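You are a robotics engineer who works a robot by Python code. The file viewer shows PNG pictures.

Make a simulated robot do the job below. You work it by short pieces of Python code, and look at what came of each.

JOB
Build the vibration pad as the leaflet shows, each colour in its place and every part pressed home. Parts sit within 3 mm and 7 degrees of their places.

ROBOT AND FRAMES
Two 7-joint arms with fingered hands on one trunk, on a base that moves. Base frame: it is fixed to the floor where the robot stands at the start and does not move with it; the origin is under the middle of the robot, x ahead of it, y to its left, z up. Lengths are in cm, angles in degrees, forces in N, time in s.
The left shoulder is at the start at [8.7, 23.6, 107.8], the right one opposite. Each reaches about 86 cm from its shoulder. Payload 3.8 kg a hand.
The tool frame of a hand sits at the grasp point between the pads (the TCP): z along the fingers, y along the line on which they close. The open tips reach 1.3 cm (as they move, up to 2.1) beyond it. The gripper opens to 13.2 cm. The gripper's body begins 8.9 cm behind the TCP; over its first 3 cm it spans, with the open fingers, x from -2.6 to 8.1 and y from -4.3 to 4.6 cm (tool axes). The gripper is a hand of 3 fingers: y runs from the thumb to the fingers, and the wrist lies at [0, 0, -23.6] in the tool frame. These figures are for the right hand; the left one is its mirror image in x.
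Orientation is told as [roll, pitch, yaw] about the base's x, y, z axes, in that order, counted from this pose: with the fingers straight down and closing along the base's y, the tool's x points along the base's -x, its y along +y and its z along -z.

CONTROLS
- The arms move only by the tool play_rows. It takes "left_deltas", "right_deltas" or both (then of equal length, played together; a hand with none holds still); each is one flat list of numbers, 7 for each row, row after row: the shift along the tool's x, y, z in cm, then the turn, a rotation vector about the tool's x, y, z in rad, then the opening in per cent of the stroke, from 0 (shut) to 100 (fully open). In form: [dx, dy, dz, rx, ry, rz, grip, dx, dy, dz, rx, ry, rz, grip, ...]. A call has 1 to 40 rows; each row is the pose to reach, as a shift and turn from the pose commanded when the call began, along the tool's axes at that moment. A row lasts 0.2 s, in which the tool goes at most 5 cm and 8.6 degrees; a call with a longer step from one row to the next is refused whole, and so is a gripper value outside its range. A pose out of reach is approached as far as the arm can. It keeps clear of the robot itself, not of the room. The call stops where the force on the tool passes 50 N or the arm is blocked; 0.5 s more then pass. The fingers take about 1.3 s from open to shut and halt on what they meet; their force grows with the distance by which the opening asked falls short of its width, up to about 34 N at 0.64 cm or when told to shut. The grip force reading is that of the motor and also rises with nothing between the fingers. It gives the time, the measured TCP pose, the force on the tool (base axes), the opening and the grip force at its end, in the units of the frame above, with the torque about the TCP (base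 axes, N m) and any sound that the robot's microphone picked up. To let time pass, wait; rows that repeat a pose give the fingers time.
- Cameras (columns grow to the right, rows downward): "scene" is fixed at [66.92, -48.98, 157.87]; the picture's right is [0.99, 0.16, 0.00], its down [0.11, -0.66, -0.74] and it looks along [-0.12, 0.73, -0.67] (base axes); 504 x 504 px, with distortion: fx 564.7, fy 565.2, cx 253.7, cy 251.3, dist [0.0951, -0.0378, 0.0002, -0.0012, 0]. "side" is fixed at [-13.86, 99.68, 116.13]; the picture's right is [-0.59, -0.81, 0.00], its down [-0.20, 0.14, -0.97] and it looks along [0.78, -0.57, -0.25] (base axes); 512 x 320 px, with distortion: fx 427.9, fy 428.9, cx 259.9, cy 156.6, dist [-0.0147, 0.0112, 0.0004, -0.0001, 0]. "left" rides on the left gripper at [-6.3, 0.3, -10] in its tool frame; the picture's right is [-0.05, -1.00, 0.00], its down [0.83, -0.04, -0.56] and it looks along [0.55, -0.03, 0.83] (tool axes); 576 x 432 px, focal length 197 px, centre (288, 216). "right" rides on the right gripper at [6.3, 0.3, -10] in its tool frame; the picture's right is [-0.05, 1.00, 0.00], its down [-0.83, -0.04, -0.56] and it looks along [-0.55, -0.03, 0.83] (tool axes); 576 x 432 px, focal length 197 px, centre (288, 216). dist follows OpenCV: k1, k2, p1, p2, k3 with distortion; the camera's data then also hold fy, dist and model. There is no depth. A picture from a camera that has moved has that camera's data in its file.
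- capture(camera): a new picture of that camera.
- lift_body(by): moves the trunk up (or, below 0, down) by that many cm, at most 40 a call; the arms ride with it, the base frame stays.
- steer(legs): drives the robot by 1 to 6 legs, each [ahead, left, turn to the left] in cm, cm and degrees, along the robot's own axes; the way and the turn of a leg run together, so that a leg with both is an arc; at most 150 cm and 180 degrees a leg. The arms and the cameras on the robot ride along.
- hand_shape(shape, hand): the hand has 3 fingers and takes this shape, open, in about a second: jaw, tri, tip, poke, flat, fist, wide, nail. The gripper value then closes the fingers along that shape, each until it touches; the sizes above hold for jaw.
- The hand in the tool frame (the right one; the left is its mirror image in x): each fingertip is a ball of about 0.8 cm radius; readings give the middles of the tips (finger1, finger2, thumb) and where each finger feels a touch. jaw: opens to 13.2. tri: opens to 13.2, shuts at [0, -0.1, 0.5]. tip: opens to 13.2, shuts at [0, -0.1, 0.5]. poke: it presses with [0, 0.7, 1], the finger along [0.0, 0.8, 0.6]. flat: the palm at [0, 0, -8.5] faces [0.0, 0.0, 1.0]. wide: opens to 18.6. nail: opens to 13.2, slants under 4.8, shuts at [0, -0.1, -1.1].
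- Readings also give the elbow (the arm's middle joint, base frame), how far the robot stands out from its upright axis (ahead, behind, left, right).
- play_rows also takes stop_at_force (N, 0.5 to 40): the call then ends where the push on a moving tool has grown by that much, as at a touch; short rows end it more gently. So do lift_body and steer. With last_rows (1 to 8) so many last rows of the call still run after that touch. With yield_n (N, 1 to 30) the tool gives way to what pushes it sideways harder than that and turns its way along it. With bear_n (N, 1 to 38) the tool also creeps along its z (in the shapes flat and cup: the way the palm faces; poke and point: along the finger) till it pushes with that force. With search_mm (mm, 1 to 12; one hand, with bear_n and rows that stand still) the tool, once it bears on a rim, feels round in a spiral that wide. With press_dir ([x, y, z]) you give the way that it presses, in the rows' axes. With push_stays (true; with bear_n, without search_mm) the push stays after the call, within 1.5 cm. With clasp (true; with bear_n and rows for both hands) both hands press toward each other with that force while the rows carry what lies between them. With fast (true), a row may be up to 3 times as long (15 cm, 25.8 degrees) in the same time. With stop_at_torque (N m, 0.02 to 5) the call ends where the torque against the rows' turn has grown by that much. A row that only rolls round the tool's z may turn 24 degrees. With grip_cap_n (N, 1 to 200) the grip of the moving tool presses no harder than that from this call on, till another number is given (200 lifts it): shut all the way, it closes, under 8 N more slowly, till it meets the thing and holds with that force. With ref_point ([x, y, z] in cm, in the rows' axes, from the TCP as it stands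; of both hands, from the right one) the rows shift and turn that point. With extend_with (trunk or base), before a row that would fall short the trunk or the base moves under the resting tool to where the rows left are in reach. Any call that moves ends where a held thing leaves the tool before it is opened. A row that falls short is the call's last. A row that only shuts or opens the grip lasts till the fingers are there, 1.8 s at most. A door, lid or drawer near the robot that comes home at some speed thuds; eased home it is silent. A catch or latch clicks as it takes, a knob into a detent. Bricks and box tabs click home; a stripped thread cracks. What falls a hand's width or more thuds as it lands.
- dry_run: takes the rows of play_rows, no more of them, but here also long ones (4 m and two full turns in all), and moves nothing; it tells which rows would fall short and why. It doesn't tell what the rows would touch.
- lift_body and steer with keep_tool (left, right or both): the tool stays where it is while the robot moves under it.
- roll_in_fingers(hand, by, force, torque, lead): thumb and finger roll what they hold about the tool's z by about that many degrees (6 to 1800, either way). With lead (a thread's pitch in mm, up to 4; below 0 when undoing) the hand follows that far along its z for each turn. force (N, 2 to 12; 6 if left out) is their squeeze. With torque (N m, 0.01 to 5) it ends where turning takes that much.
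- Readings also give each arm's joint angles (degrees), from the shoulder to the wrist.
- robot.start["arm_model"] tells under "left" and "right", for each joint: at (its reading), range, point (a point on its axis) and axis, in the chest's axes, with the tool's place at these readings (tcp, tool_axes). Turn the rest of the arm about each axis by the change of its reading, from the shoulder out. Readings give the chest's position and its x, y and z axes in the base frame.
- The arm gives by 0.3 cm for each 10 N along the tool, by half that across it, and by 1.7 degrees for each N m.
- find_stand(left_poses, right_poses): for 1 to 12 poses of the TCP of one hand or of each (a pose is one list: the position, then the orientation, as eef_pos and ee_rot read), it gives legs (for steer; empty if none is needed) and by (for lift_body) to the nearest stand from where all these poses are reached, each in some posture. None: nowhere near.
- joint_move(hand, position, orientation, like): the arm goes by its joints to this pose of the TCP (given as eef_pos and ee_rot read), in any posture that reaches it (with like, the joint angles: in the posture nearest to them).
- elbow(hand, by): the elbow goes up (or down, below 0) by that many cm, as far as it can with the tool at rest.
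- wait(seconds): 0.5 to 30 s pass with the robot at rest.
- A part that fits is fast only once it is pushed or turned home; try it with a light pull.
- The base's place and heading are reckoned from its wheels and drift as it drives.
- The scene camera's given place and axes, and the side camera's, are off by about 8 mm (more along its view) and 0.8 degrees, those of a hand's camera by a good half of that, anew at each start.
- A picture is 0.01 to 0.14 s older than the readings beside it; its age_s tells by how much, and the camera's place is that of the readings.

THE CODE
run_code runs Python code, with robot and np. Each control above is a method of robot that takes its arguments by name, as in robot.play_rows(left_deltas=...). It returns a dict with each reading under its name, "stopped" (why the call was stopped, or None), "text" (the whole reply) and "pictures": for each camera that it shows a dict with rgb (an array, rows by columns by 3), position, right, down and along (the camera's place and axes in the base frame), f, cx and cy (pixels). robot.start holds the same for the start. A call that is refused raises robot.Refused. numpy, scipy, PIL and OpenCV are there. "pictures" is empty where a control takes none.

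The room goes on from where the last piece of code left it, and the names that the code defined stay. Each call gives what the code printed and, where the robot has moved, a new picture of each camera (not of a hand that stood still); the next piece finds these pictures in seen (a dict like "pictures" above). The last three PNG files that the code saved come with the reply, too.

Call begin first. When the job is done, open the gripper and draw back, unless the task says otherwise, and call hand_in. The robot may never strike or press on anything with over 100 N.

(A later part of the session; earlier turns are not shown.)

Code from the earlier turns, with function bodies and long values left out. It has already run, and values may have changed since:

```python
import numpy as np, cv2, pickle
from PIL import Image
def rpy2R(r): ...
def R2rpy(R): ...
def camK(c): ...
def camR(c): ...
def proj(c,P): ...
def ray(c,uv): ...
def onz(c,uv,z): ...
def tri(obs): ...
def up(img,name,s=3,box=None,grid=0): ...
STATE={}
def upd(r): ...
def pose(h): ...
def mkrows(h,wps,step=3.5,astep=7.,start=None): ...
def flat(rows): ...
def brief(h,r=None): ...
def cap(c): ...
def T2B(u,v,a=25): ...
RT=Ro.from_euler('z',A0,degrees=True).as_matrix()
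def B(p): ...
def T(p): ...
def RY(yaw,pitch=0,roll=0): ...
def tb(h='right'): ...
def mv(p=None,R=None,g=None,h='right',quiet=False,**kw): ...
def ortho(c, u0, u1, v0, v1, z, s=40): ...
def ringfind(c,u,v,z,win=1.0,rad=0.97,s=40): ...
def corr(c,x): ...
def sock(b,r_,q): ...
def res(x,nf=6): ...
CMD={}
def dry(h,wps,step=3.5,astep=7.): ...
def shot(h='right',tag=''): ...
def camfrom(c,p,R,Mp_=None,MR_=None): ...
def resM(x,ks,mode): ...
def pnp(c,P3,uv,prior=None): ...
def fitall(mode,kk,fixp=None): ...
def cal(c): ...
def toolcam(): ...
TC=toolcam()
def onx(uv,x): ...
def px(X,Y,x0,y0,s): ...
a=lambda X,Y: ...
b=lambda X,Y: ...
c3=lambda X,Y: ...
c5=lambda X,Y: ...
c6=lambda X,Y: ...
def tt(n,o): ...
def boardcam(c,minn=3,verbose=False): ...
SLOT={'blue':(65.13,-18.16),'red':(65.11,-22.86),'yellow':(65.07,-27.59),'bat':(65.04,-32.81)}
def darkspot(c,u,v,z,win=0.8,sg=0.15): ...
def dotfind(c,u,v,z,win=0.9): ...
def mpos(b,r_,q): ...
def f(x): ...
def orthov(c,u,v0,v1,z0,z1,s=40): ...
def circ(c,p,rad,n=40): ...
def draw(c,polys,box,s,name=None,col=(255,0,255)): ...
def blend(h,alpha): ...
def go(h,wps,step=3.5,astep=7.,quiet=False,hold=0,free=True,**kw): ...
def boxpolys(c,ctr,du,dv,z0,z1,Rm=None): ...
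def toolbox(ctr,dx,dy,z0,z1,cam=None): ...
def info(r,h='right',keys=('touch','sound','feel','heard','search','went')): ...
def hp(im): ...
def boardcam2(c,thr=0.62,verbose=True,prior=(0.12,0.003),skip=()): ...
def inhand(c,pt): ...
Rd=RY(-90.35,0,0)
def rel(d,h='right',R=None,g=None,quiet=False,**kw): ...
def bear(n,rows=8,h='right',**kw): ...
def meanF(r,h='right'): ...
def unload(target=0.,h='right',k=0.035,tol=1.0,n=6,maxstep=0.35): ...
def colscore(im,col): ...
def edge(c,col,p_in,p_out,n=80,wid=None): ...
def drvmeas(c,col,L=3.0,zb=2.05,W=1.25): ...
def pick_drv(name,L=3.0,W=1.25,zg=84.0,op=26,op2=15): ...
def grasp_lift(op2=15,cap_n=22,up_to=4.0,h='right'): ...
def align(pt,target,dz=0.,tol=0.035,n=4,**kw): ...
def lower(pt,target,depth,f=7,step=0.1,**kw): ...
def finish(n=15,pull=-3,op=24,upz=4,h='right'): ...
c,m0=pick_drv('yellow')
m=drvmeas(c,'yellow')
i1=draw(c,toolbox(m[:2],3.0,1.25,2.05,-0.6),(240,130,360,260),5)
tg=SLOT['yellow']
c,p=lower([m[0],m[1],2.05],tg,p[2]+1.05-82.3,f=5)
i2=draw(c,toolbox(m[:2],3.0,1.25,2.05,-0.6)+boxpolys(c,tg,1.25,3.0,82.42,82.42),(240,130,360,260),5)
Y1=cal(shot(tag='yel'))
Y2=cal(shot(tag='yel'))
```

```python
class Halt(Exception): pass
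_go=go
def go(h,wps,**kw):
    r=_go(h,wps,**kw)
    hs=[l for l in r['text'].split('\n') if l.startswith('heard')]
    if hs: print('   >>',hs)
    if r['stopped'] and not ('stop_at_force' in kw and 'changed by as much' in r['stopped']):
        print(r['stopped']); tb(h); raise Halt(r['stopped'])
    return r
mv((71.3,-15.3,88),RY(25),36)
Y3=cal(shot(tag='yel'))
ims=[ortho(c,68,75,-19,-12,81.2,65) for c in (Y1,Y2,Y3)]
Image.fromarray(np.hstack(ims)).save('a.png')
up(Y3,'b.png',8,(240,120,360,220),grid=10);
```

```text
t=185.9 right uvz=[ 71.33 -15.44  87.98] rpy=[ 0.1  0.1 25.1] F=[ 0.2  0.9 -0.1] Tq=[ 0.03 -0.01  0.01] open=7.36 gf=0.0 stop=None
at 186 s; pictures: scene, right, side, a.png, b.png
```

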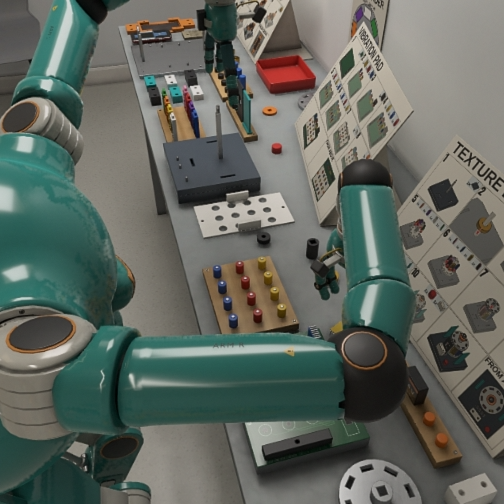

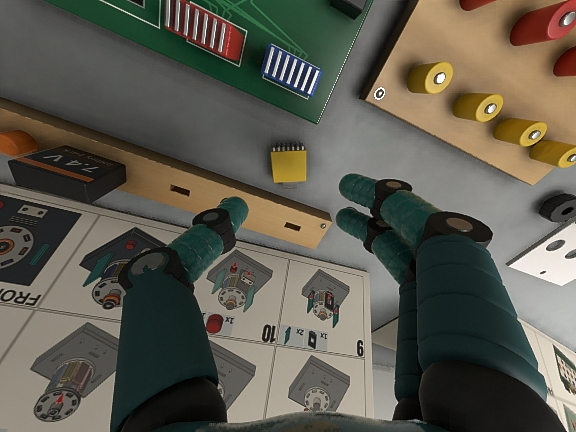

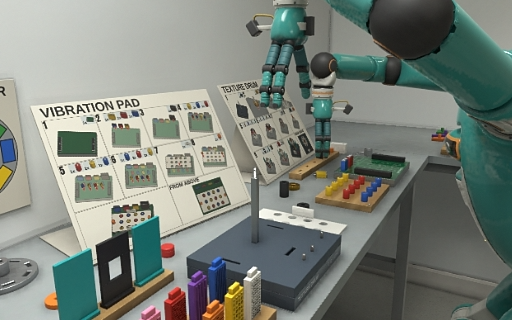

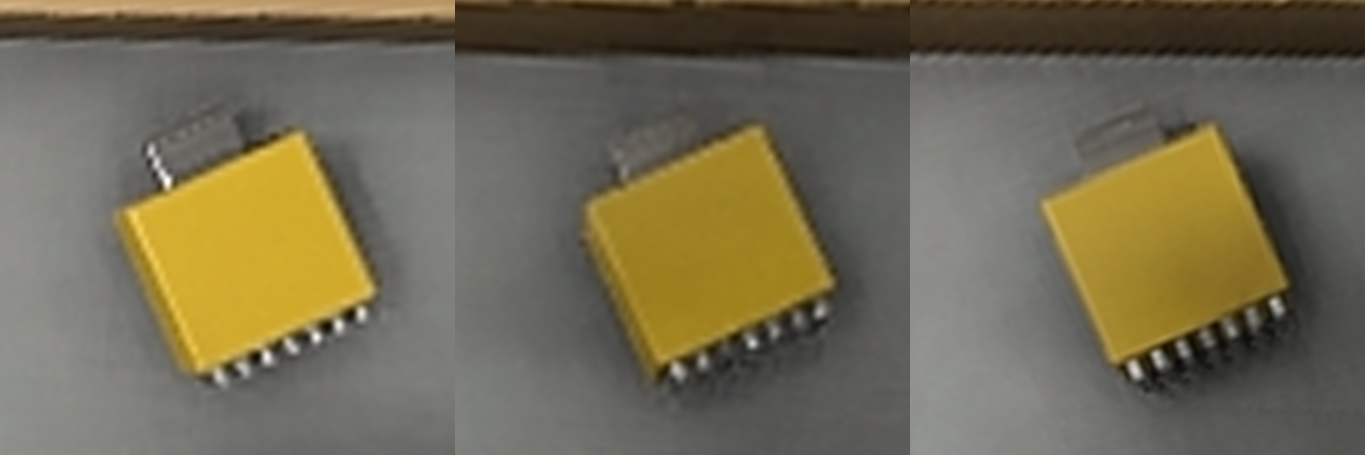

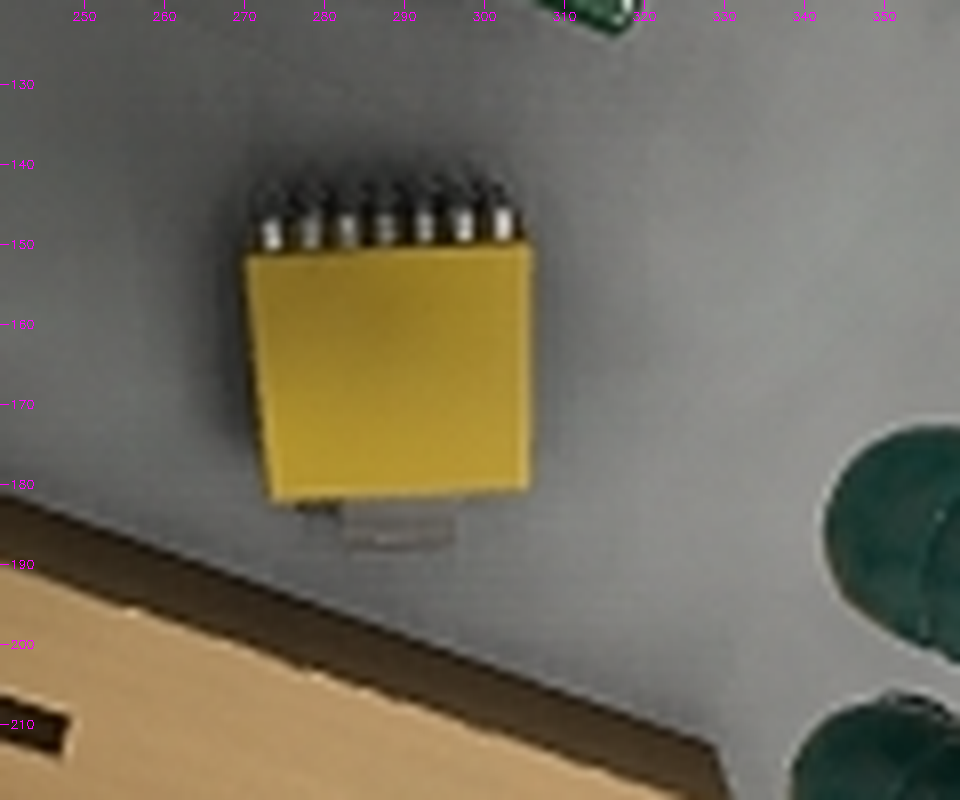

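```python
mv((71.22,-15.9,86),RY(24.2),34)
mv((71.22,-15.9,82.3),step=1,stop_at_force=4)
r=rel((0,0,-1.4),step=0.15,stop_at_force=2.5); info(r)
c=cal(shot(tag='yel')); 
def onzt(uv,z):
    v=ray(TC,uv); return TC['position']+v*((z-TC['position'][2])/v[:,2])[:,None]
zt=T(c['tp'])[2]-81.2
print(T(c['tp']),zt)
draw(c,toolbox((0,0),2.7,3.0,zt,zt+1.24),(240,150,360,260),8,'a.png');
```

```text
t=187.0 right uvz=[ 71.22 -15.84  86.06] rpy=[-0.2 -0.2 24.1] F=[ 0.5  -0.12  0.4 ] Tq=[0.02 0.06 0.  ] open=4.3 gf=0.0 stop=None
t=188.9 right uvz=[ 71.36 -15.85  82.22] rpy=[-0.1 -0.1 24.2] F=[ 0.74  0.87 -1.  ] Tq=[0.02 0.02 0.  ] open=4.52 gf=0.0 stop=None
t=191.2 right uvz=[ 71.16 -15.86  81.56] rpy=[-0.  -0.2 24.2] F=[-0.47 -0.77  0.4 ] Tq=[ 0.02 -0.01 -0.02] open=4.56 gf=0.1 stop=stopped in row 9 (right hand): the force on the tool changed by as much as was asked; the commanded pose now lies on the row's line, as far along as the tool got
    right_fingertips: [[1.18, 2.98, 0.56], [-1.2, 3.01, 0.4], [-0.02, -3.1, 0.37]]
    stopped in row 9 (right hand): the force on the tool changed by as much as was asked; the commanded pose now lies on the row's line, as far along as the tool got
[ 71.19 -15.82  81.5 ] 0.2988960342457432
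at 191 s; pictures: scene, right, side, a.png
```

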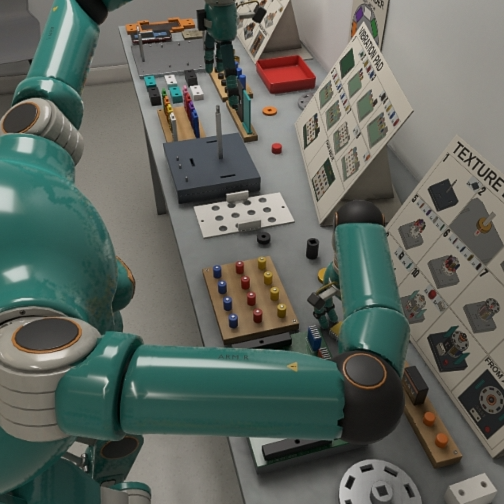

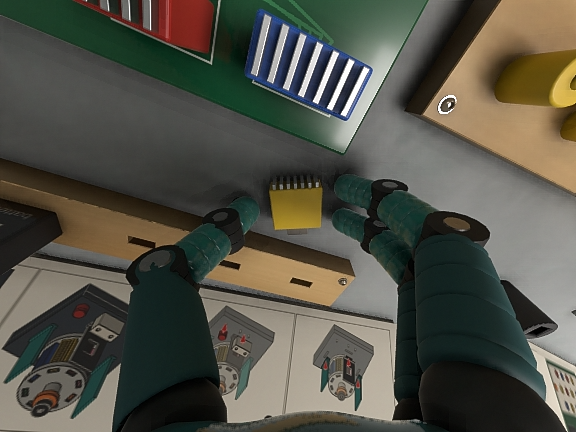

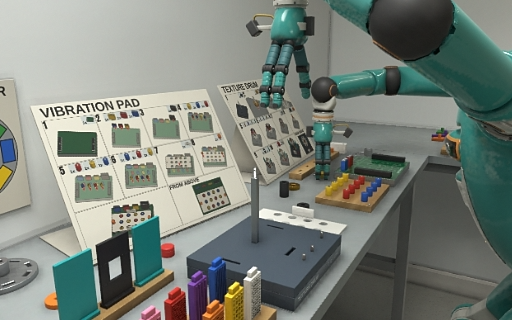

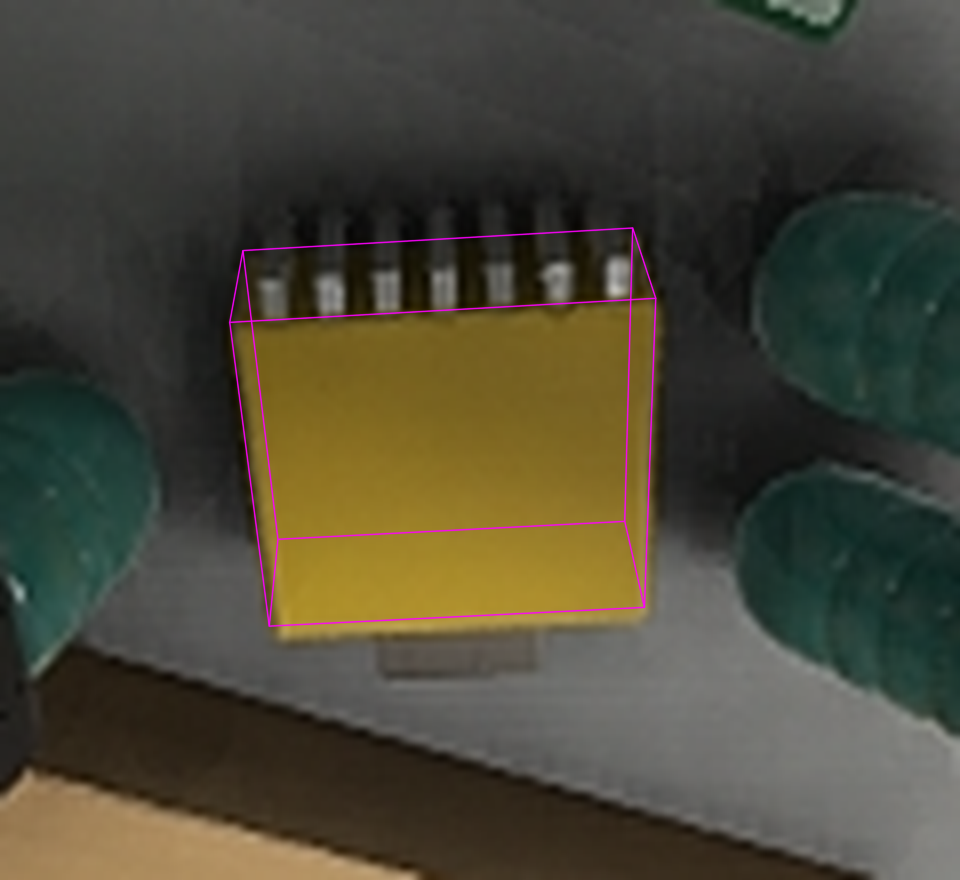

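```python
d=RT.T@CMD['right'][1]@np.array([-0.06,0.03,0.22])
r=rel(d,hold=3); info(r)
r=rel((0,0,0),g=27,hold=2); info(r)
c0=cal(shot(tag='yel'))
r=rel((0,0,0),g=0,grip_cap_n=7,hold=2); info(r)
c1=cal(shot(tag='yel'))
Image.fromarray(np.hstack([draw(c,toolbox((0,0),2.8,3.0,0.1,1.34),(240,150,360,260),5.5) for c in (c0,c1)])).save('a.png')
```

```text
t=192.3 right uvz=[ 71.31 -15.85  81.45] rpy=[ 0.2 -0.1 24.3] F=[-0.63 -1.36  4.8 ] Tq=[0.1  0.1  0.03] open=4.42 gf=0.1 stop=None
    right_mean force: [-0.42, -0.68, 4.38]
    right_fingertips: [[1.18, 2.98, 0.56], [-1.2, 3.01, 0.4], [0.0, -3.2, 0.36]]
    right_touch: [[1.22, 3.05, 1.55], [-1.03, 3.0, 1.49], -]
t=193.5 right uvz=[ 71.35 -15.88  81.49] rpy=[-0.1 -0.3 24.2] F=[0.66 0.24 6.3 ] Tq=[0.02 0.01 0.  ] open=3.59 gf=0.1 stop=None
    right_mean force: [0.16, -0.31, 3.87]
    right_fingertips: [[1.16, 2.66, 0.56], [-1.16, 2.62, 0.58], [0.07, -3.0, 0.48]]
    right_touch: [[1.29, 2.56, 1.45], [-1.02, 2.57, 1.52], [0.15, -3.22, 1.56]]
t=194.5 right uvz=[ 71.35 -15.88  81.42] rpy=[-0.2 -0.2 24.2] F=[ 1.08 -0.28  5.1 ] Tq=[ 0.01 -0.    0.03] open=2.74 gf=7.0 stop=None
    right_mean force: [0.42, -0.31, 5.88]
    right_fingertips: [[1.19, 2.19, 0.49], [-1.24, 2.06, 0.46], [0.05, -2.15, 0.48]]
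    right_touch: [[1.28, 1.56, 0.82], [-1.06, 1.75, 0.9], [-0.01, -1.81, 0.74]]
at 195 s; pictures: scene, right, side, a.png
```

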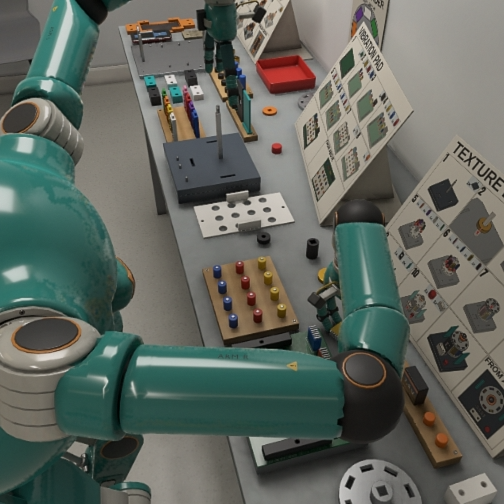

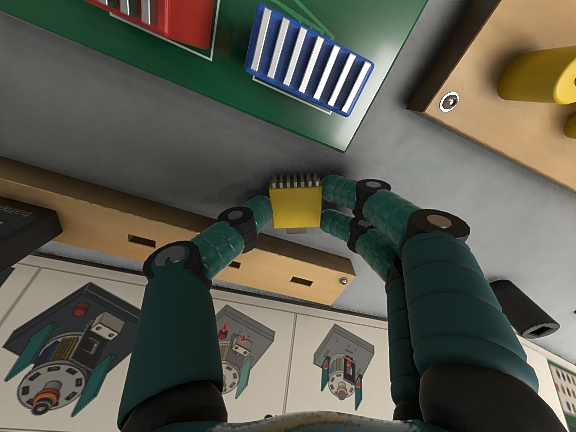

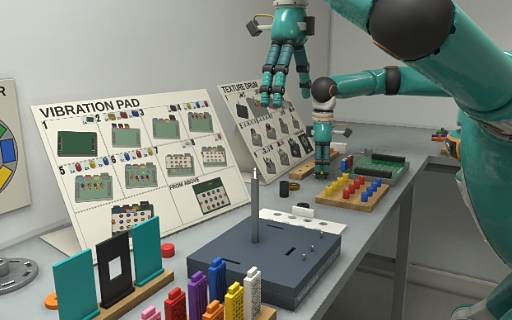

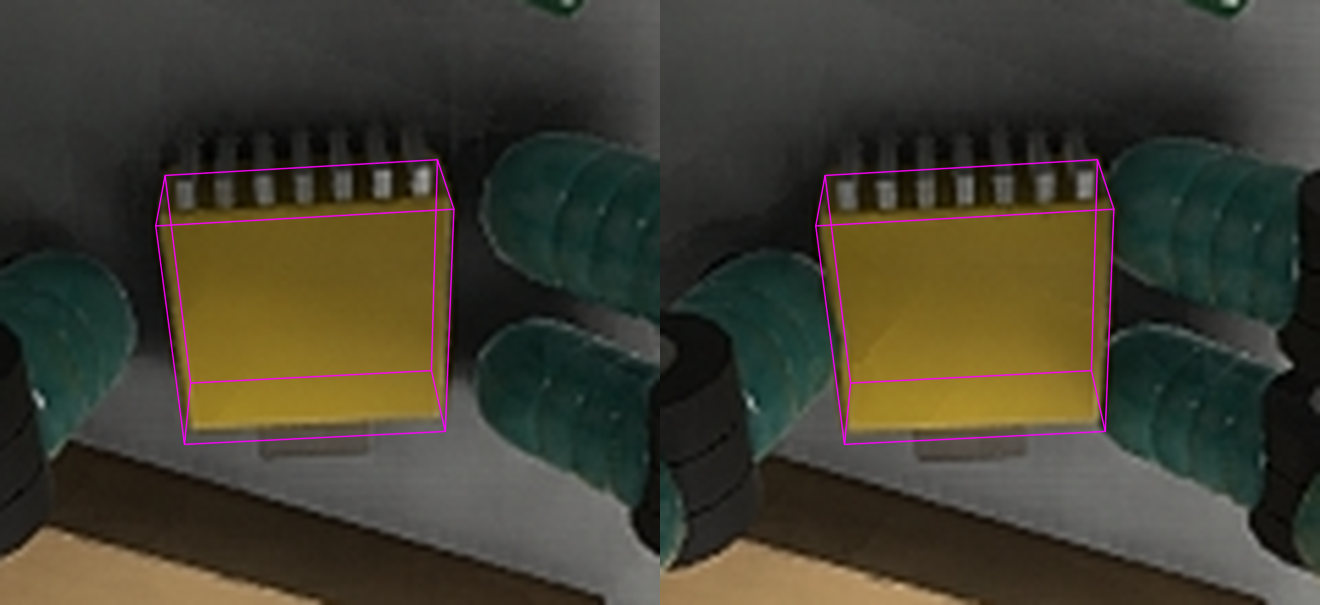

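```python
r=rel((0,0,0.9),step=0.3,hold=1); info(r)
c0=cal(shot(tag='yel'))
r=upd(robot.wait(seconds=2)); tb(); info(r)
c1=cal(shot(tag='yel'))
Image.fromarray(np.hstack([draw(c,toolbox((0,0),2.8,3.0,0.27,1.5),(240,150,360,260),5.5) for c in (c0,c1)])).save('a.png')
```

```text
t=195.6 right uvz=[ 71.18 -15.94  82.23] rpy=[-0.1 -0.2 24.2] F=[ 0.31 -0.04 -0.4 ] Tq=[ 0.03 -0.   -0.01] open=2.71 gf=7.0 stop=None
    right_fingertips: [[1.17, 2.12, 0.46], [-1.24, 2.06, 0.46], [0.05, -2.15, 0.48]]
    right_touch: [[1.19, 1.51, 0.5], [-1.16, 1.49, 0.51], [0.01, -1.52, 0.33]]
t=197.6 right uvz=[ 71.19 -15.92  82.21] rpy=[-0.1 -0.2 24.2] F=[-0.34 -0.73 -0.6 ] Tq=[ 0.    0.01 -0.04] open=2.71 gf=6.8 stop=None
    right_mean force: [-0.06, 0.18, -0.17]
    right_fingertips: [[1.17, 2.12, 0.46], [-1.24, 2.06, 0.46], [0.05, -2.15, 0.48]]
    right_touch: [[1.22, 1.45, 0.53], [-1.08, 1.46, 0.43], [0.0, -1.47, 0.45]]
at 198 s; pictures: scene, right, side, a.png
```

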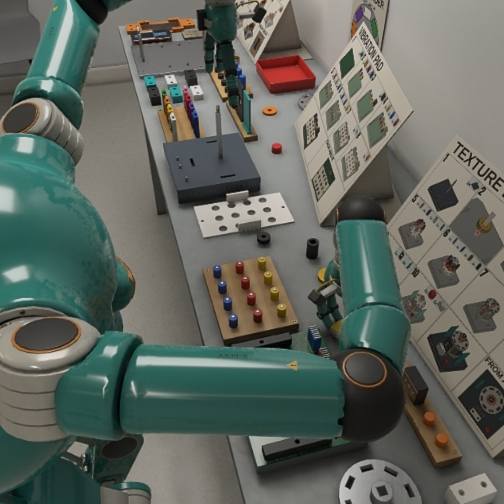

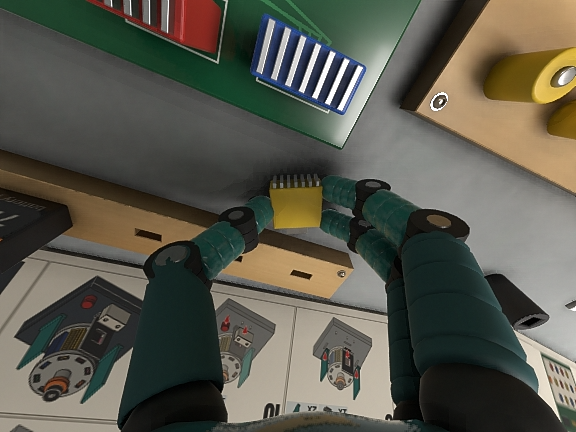

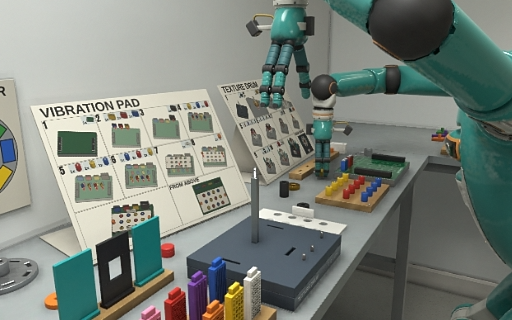

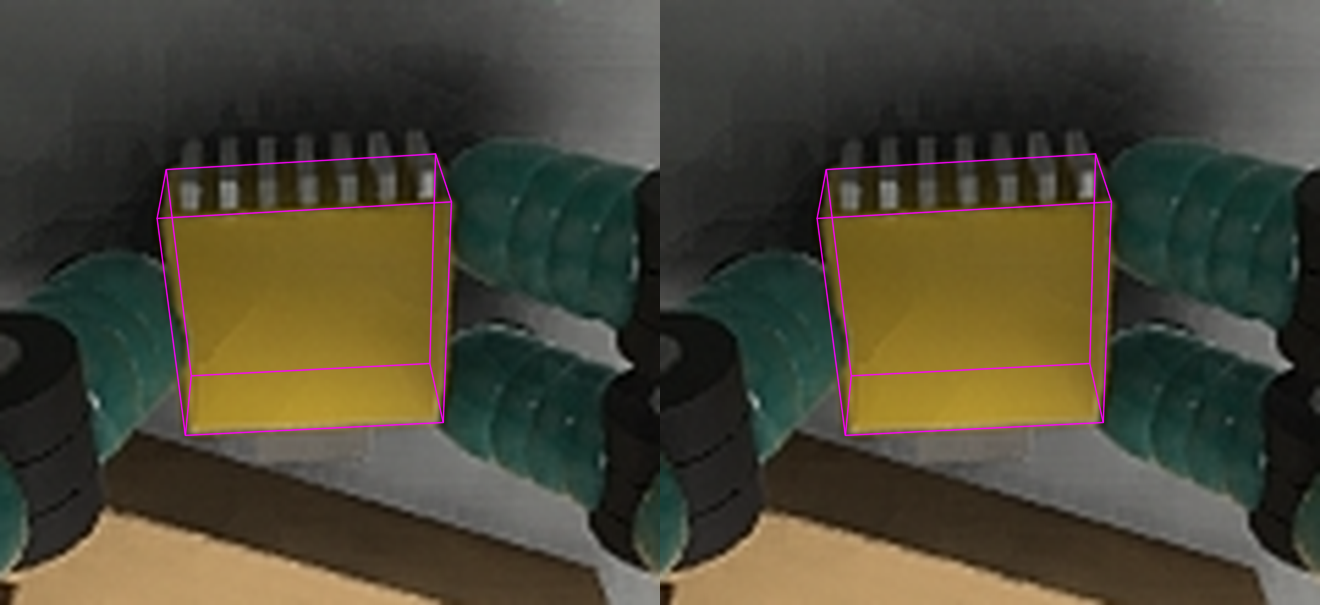

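```python
dry('right',[(B((66.3,-29.3,90)),RY(-90),None),(B((66.3,-29.5,88)),RY(-90,60),None),(B((66.3,-29.5,83.5)),None,None),(B((68,-27,90)),None,None),(B((76.4,-13.35,90)),RY(0,-30),None),(B((76.4,-13.35,84)),None,None)])
```

```text
Traceback (most recent call last):
  File "code44", line 2, in <module>
    dry('right',[(B((66.3,-29.3,90)),RY(-90),None),(B((66.3,-29.5,88)),RY(-90,60),None),(B((66.3,-29.5,83.5)),None,None),(B((68,-27,90)),None,None),(B((76.4,-13.35,90)),RY(0,-30),None),(B((76.4,-13.35,84)),None,None)])
    ~~~^^^^^^^^^^^^^^^^^^^^^^^^^^^^^^^^^^^^^^^^^^^^^^^^^^^^^^^^^^^^^^^^^^^^^^^^^^^^^^^^^^^^^^^^^^^^^^^^^^^^^^^^^^^^^^^^^^^^^^^^^^^^^^^^^^^^^^^^^^^^^^^^^^^^^^^^^^^^^^^^^^^^^^^^^^^^^^^^^^^^^^^^^^^^^^^^^^^^^^^^^^^^^^^^^^^
  File "code12", line 13, in dry
    r=robot.dry_run(**{h+'_deltas':flat(mkrows(h,wps,step,astep,start=CMD[h]))}); print(r['text']); return r
Refused: deltas must be a list of 7 to 280 entries
at 198 s; pictures: none, as the robot has not moved
```

```python
r=dry('right',[(B((66.3,-29.3,90)),RY(-90),None),(B((66.3,-29.5,88)),RY(-90,60),None),(B((66.3,-29.5,83.5)),None,None),(B((68,-27,90)),None,None),(B((76.4,-13.35,90)),RY(0,-30),None),(B((76.4,-13.35,84)),None,None)],step=8,astep=20)
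r=dry('right',[(B((71,-20,88)),RY(40),None),(B((66.3,-28.7,88)),RY(90),None),(B((66.3,-28.7,84)),None,None)],step=8,astep=20)
print(STATE['right_joint angles'])
```

```text
every row is in reach
right fingertips at the last pose, as now bent (base frame): [[73.4, 21.8, 82.8], [75.2, 22.6, 84.0], [76.1, 18.3, 83.5]]
every row is in reach
right fingertips at the last pose, as now bent (base frame): [[70.9, 0.0, 83.4], [69.9, 2.2, 83.4], [74.3, 2.9, 83.5]]
[107.4, 48.2, -73.0, 96.0, 88.5, -88.5, -42.7]
at 198 s; pictures: scene, side
```

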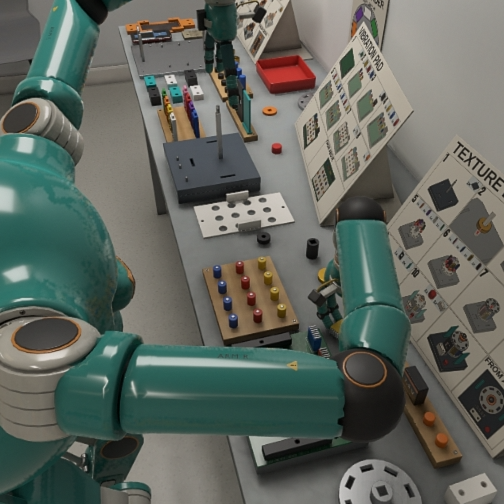

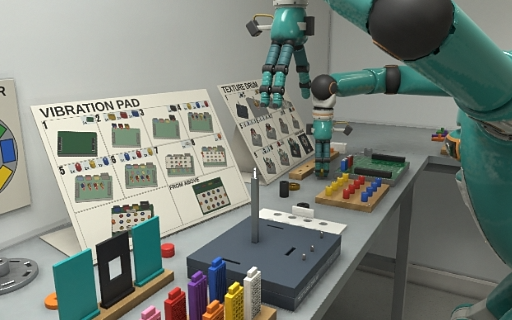

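```python
mv((71.0,-16.5,86),step=1.2)
mv((71.0,-27,86.5),RY(60),step=1.5,astep=5)
mv((66.3,-28.7,85.2),RY(90),step=1.0,astep=5)
c=boardcam2(shot(tag='yel')); print(inhand(c,[0,0,1.5]))
draw(c,toolbox((0,0),2.8,3.0,0.27,1.5),(220,120,380,280),6,'a.png');
```

```text
t=198.8 right uvz=[ 71.02 -16.55  85.87] rpy=[-0.1 -0.2 24.2] F=[-0.21 -0.45  0.  ] Tq=[ 0.01 -0.02  0.  ] open=2.71 gf=7.3 stop=None
t=200.8 right uvz=[ 71.03 -27.01  86.45] rpy=[ 0.1  0.  60.2] F=[ 0.41 -0.3  -1.6 ] Tq=[-0.01 -0.03  0.02] open=2.71 gf=7.2 stop=None
t=202.4 right uvz=[ 66.29 -28.76  85.1 ] rpy=[ 0.1  0.  90. ] F=[ 0.6  -0.83  0.  ] Tq=[ 0.   -0.02 -0.01] open=2.71 gf=6.8 stop=None
patches [0, 3, 6, 7, 10, 11, 15, 16, 17, 18, 19, 20, 23] rms 0.09 tcp(vis) [ 66.38 -28.78  85.21] rpy [ 0.18 -0.1  90.16] vis-read [ 0.09 -0.02  0.15]
[ 66.37 -28.78  83.71]
at 202 s; pictures: scene, right, side, a.png
```

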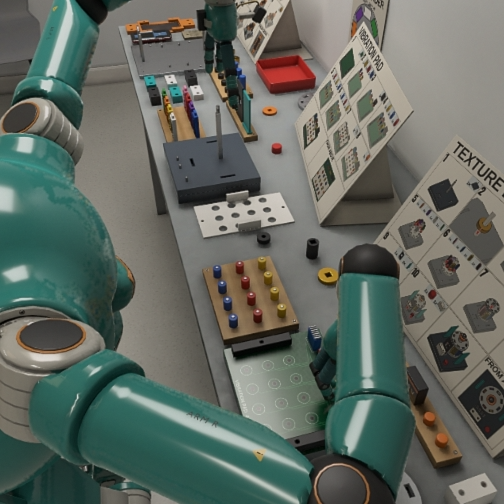

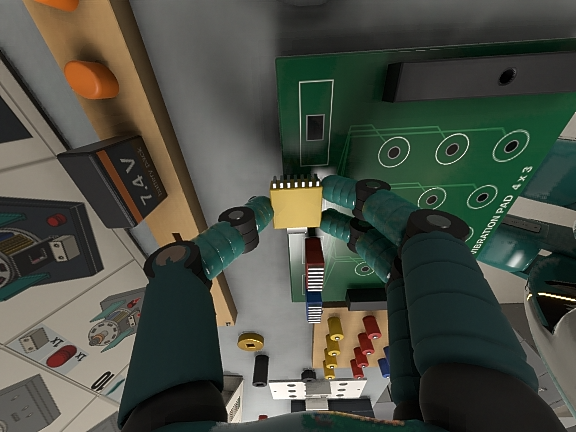

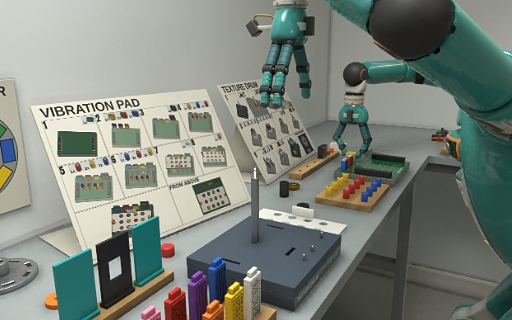

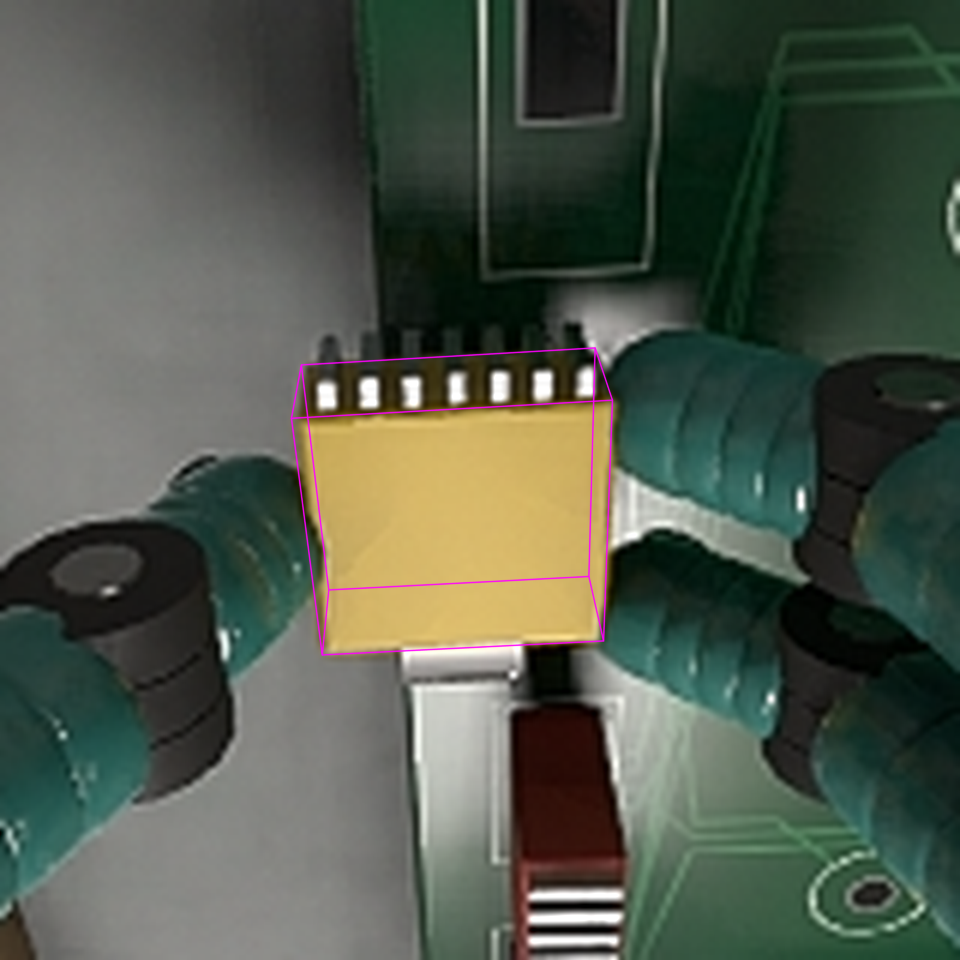

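```python
rel((-0.1,0,-0.8),step=0.4)
r=rel((0,0,-0.7),step=0.08,stop_at_force=2); info(r)
r=rel((0,0,0),g=32,hold=1); info(r)
rel((0,0,4),step=1)
c=boardcam2(shot(tag='yel')); Y4=c
mv((66.3,-29,90),RY(0),34)
mv((66.3,-29,90),RY(-90))
c=boardcam2(shot(tag='yel')); Y5=c
Image.fromarray(np.hstack([ortho(c,63,70,-32.5,-25.5,83.66,80) for c in (Y4,Y5)])).save('a.png')
print(STATE['right_joint angles'],T(STATE['right_elbow']))
```

```text
t=203.4 right uvz=[ 66.3  -28.68  84.37] rpy=[ 0.2  0.  89.9] F=[ 0.25 -0.89  0.  ] Tq=[ 0.   -0.02  0.  ] open=2.71 gf=7.1 stop=None
t=205.9 right uvz=[ 66.3  -28.77  83.84] rpy=[ 0.2  0.  89.9] F=[ 0.18 -0.08  0.7 ] Tq=[0.   0.   0.03] open=2.75 gf=7.3 stop=stopped in row 9 (right hand): the force on the tool changed by as much as was asked; the commanded pose now lies on the row's line, as far along as the tool got
    right_fingertips: [[1.17, 2.12, 0.46], [-1.24, 2.06, 0.46], [0.05, -2.15, 0.48]]
    right_touch: [[1.19, 1.5, 0.47], [-1.07, 1.46, 0.51], [0.01, -1.5, 0.37]]
    stopped in row 9 (right hand): the force on the tool changed by as much as was asked; the commanded pose now lies on the row's line, as far along as the tool got
t=207.4 right uvz=[ 66.32 -28.76  83.88] rpy=[ 0.2  0.  89.9] F=[ 0.77 -0.25  1.3 ] Tq=[0.06 0.02 0.  ] open=4.2 gf=0.0 stop=None
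    right_mean force: [0.16, 0.13, 0.44]
    right_fingertips: [[1.21, 2.92, 0.48], [-1.24, 2.78, 0.57], [-0.02, -3.02, 0.46]]
    right_touch: [-, [-1.04, 2.78, 1.43], -]
t=208.6 right uvz=[ 66.22 -28.83  87.71] rpy=[ 0.2  0.  89.9] F=[0.21 0.45 0.2 ] Tq=[0.   0.03 0.02] open=4.18 gf=0.0 stop=None
patches [0, 3, 6, 7, 10, 11, 15, 17, 18, 19, 20, 23] rms 0.08 tcp(vis) [ 66.27 -28.76  87.82] rpy [ 0.23 -0.11 90.02] vis-read [ 0.09 -0.    0.13]
t=211.6 right uvz=[ 66.26 -28.74  89.9 ] rpy=[-0.2  0.  -0. ] F=[0.62 0.15 0.7 ] Tq=[-0.01  0.02  0.02] open=4.38 gf=0.0 stop=None
t=214.6 right uvz=[ 66.21 -28.91  89.97] rpy=[ -0.2   0.  -89.8] F=[-0.08 -0.18 -0.4 ] Tq=[0.02 0.   0.  ] open=4.38 gf=0.1 stop=None
patches [0, 1, 2, 3, 4, 5, 6, 7, 8, 9, 10, 11, 15, 16, 17, 18, 19, 20, 21, 22, 23] rms 0.06 tcp(vis) [ 66.29 -28.98  90.06] rpy [ -0.01   0.03 -89.7 ] vis-read [ 0.04 -0.04  0.06]
[109.8, 75.0, -70.0, 114.6, 99.8, -90.8, 65.1] [ 51.15 -55.02 112.59]
at 215 s; pictures: scene, right, side, a.png
```

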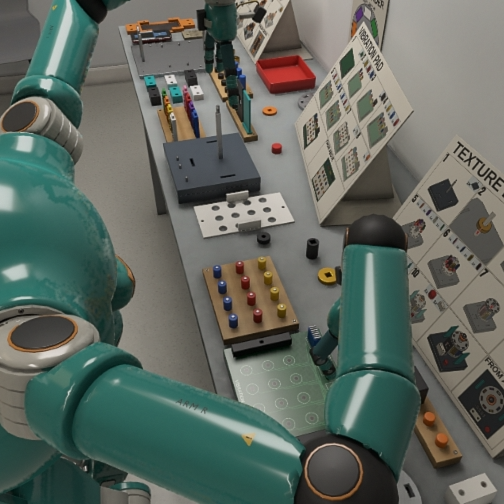

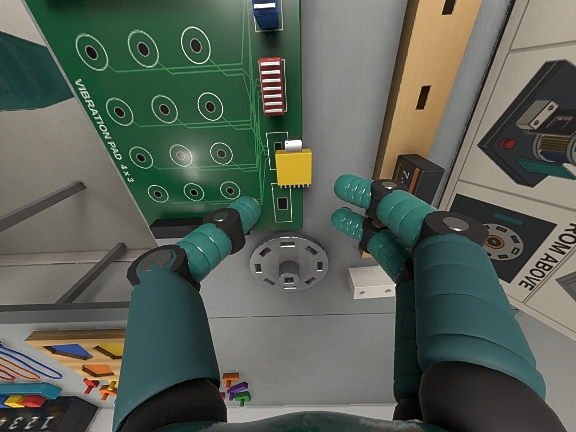

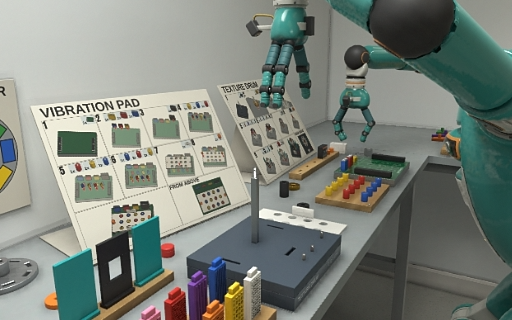

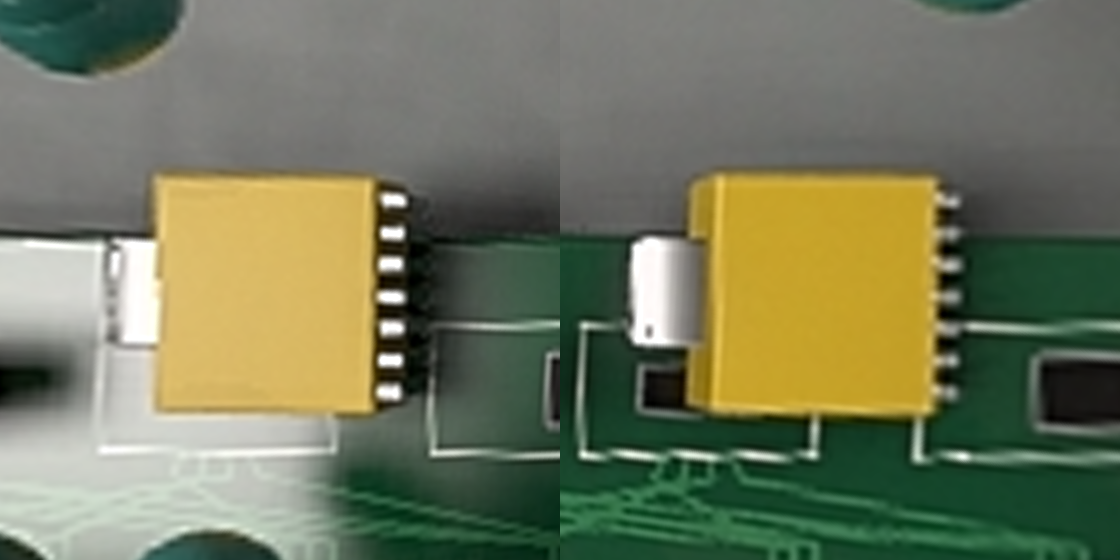

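```python
RA=RY(-90,60); zt=RT.T@RA[:,2]
GA=np.array([66.36,-29.16,83.24])-0.48*zt; print(GA)
mv(GA+[0,0,5],RA,astep=5); print(STATE['right_joint angles'],T(STATE['right_elbow']))
r=mv(GA+[0,0,1.5],step=1,stop_at_force=3)
c=boardcam2(shot(tag='yel')); print('mid',inhand(c,[0,0,.48]))
draw(c,boxpolys(c,(66.33,-28.81),2.98,2.76,82.42,83.66),(200,130,400,300),5,'a.png');
```

```text
[ 66.36 -29.58  83.48]
t=217.8 right uvz=[ 66.42 -29.68  88.46] rpy=[  0.7  60.1 -89.4] F=[-0.62 -0.37  0.3 ] Tq=[-0.02 -0.01  0.02] open=4.38 gf=0.1 stop=None
[72.5, 93.5, -57.9, 104.7, 155.8, -54.7, 0.3] [ 40.46 -62.75 108.47]
t=219.6 right uvz=[ 66.32 -29.63  85.03] rpy=[  0.6  60.1 -89.5] F=[ 0.22  0.01 -0.9 ] Tq=[0.   0.01 0.03] open=4.36 gf=0.1 stop=None
patches [0, 1, 2, 4, 5, 6, 8, 9, 10, 11, 15, 16, 17, 18, 19, 20, 21, 23] rms 0.05 tcp(vis) [ 66.36 -29.69  85.01] rpy [  0.75  60.09 -89.44] vis-read [ 0.02 -0.01 -0.02]
mid [ 66.36 -29.27  84.77]
at 220 s; pictures: scene, right, side, a.png
```

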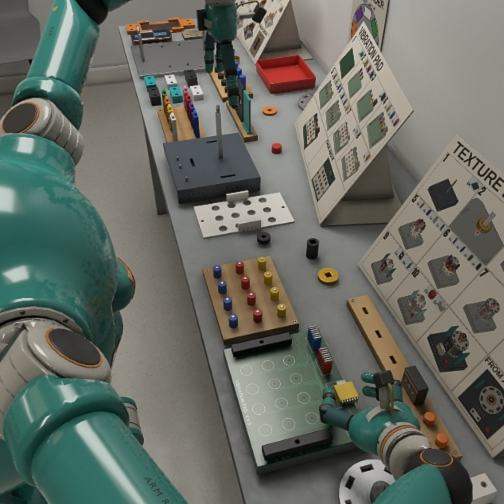

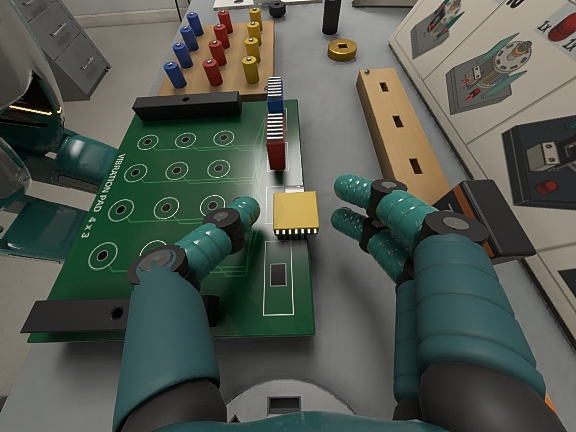

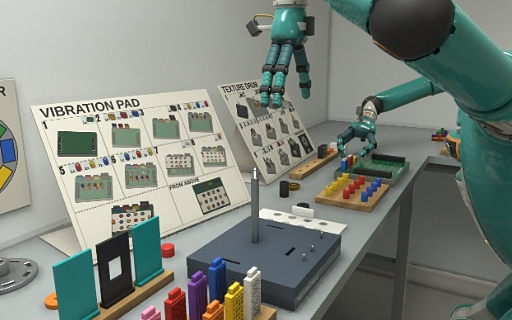

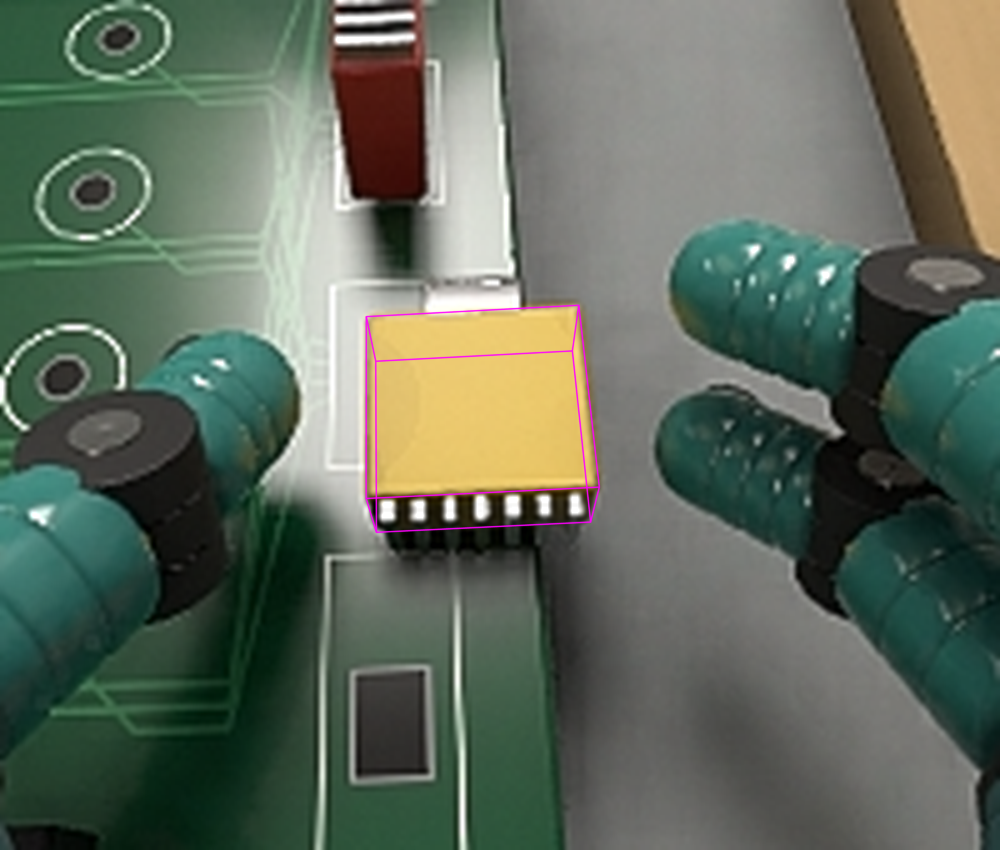

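```python
r=rel((0,0.13,-1.5),step=0.2,stop_at_force=2.5); info(r)
c=boardcam2(shot(tag='yel')); print('mid',inhand(c,[0,0,.48]))
r=rel((0,0,0),g=26,hold=1); info(r)
c0=boardcam2(shot(tag='yel'))
r=rel((0,0,0),g=0,grip_cap_n=7,hold=2); info(r)
c1=boardcam2(shot(tag='yel'))
Image.fromarray(np.hstack([draw(c,boxpolys(c,(66.33,-28.81),2.98,2.76,82.42,83.66),(240,150,360,270),5.5) for c in (c0,c1)])).save('a.png')
```

```text
t=222.1 right uvz=[ 66.42 -29.39  83.54] rpy=[  0.5  60.1 -89.6] F=[1.24 0.3  0.9 ] Tq=[-0.04  0.02 -0.03] open=4.39 gf=0.0 stop=stopped in row 8 (right hand): the force on the tool changed by as much as was asked; the commanded pose now lies on the row's line, as far along as the tool got
    right_fingertips: [[1.18, 3.1, 0.53], [-1.18, 2.98, 0.55], [-0.03, -3.04, 0.42]]
    right_touch: [-, -, [-0.49, -3.5, 1.45]]
    stopped in row 8 (right hand): the force on the tool changed by as much as was asked; the commanded pose now lies on the row's line, as far along as the tool got
patches [0, 1, 2, 4, 5, 6, 7, 8, 9, 10, 11, 15, 16, 17, 18, 19, 20, 21, 23] rms 0.07 tcp(vis) [ 66.42 -29.51  83.64] rpy [  0.7   60.08 -89.5 ] vis-read [-0.01 -0.06  0.12]
mid [ 66.43 -29.1   83.4 ]
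t=223.1 right uvz=[ 66.42 -29.39  83.54] rpy=[  0.6  60.1 -89.6] F=[0.22 0.23 1.1 ] Tq=[-0.    0.01  0.03] open=3.41 gf=0.0 stop=None
    right_mean force: [-0.25, -0.02, 0.61]
    right_fingertips: [[1.26, 2.53, 0.51], [-1.18, 2.4, 0.47], [0.06, -2.53, 0.32]]
    right_touch: [-, -, [-0.55, -2.79, 1.42]]
patches [0, 1, 2, 4, 5, 6, 7, 8, 9, 10, 11, 15, 16, 17, 18, 19, 20, 21] rms 0.05 tcp(vis) [ 66.42 -29.53  83.65] rpy [  0.73  60.08 -89.46] vis-read [-0.01 -0.06  0.12]
t=224.3 right uvz=[ 66.37 -29.37  83.68] rpy=[  0.6  60.  -89.5] F=[ 0.49 -1.55  2.5 ] Tq=[ 0.04 -0.01 -0.01] open=2.36 gf=6.3 stop=None
    right_mean force: [0.23, -0.05, 1.61]
    right_fingertips: [[1.15, 1.45, 0.6], [-1.17, 2.41, 0.53], [0.02, -2.46, 0.53]]
    right_touch: [[0.56, 1.31, 1.04], -, [0.02, -1.59, 0.48]]
patches [0, 1, 2, 4, 5, 6, 7, 8, 9, 10, 11, 15, 16, 17, 18, 19, 20, 21] rms 0.04 tcp(vis) [ 66.44 -29.52  83.7 ] rpy [  0.84  60.11 -89.38] vis-read [ 0.06 -0.11  0.03]
at 224 s; pictures: scene, right, side, a.png
```

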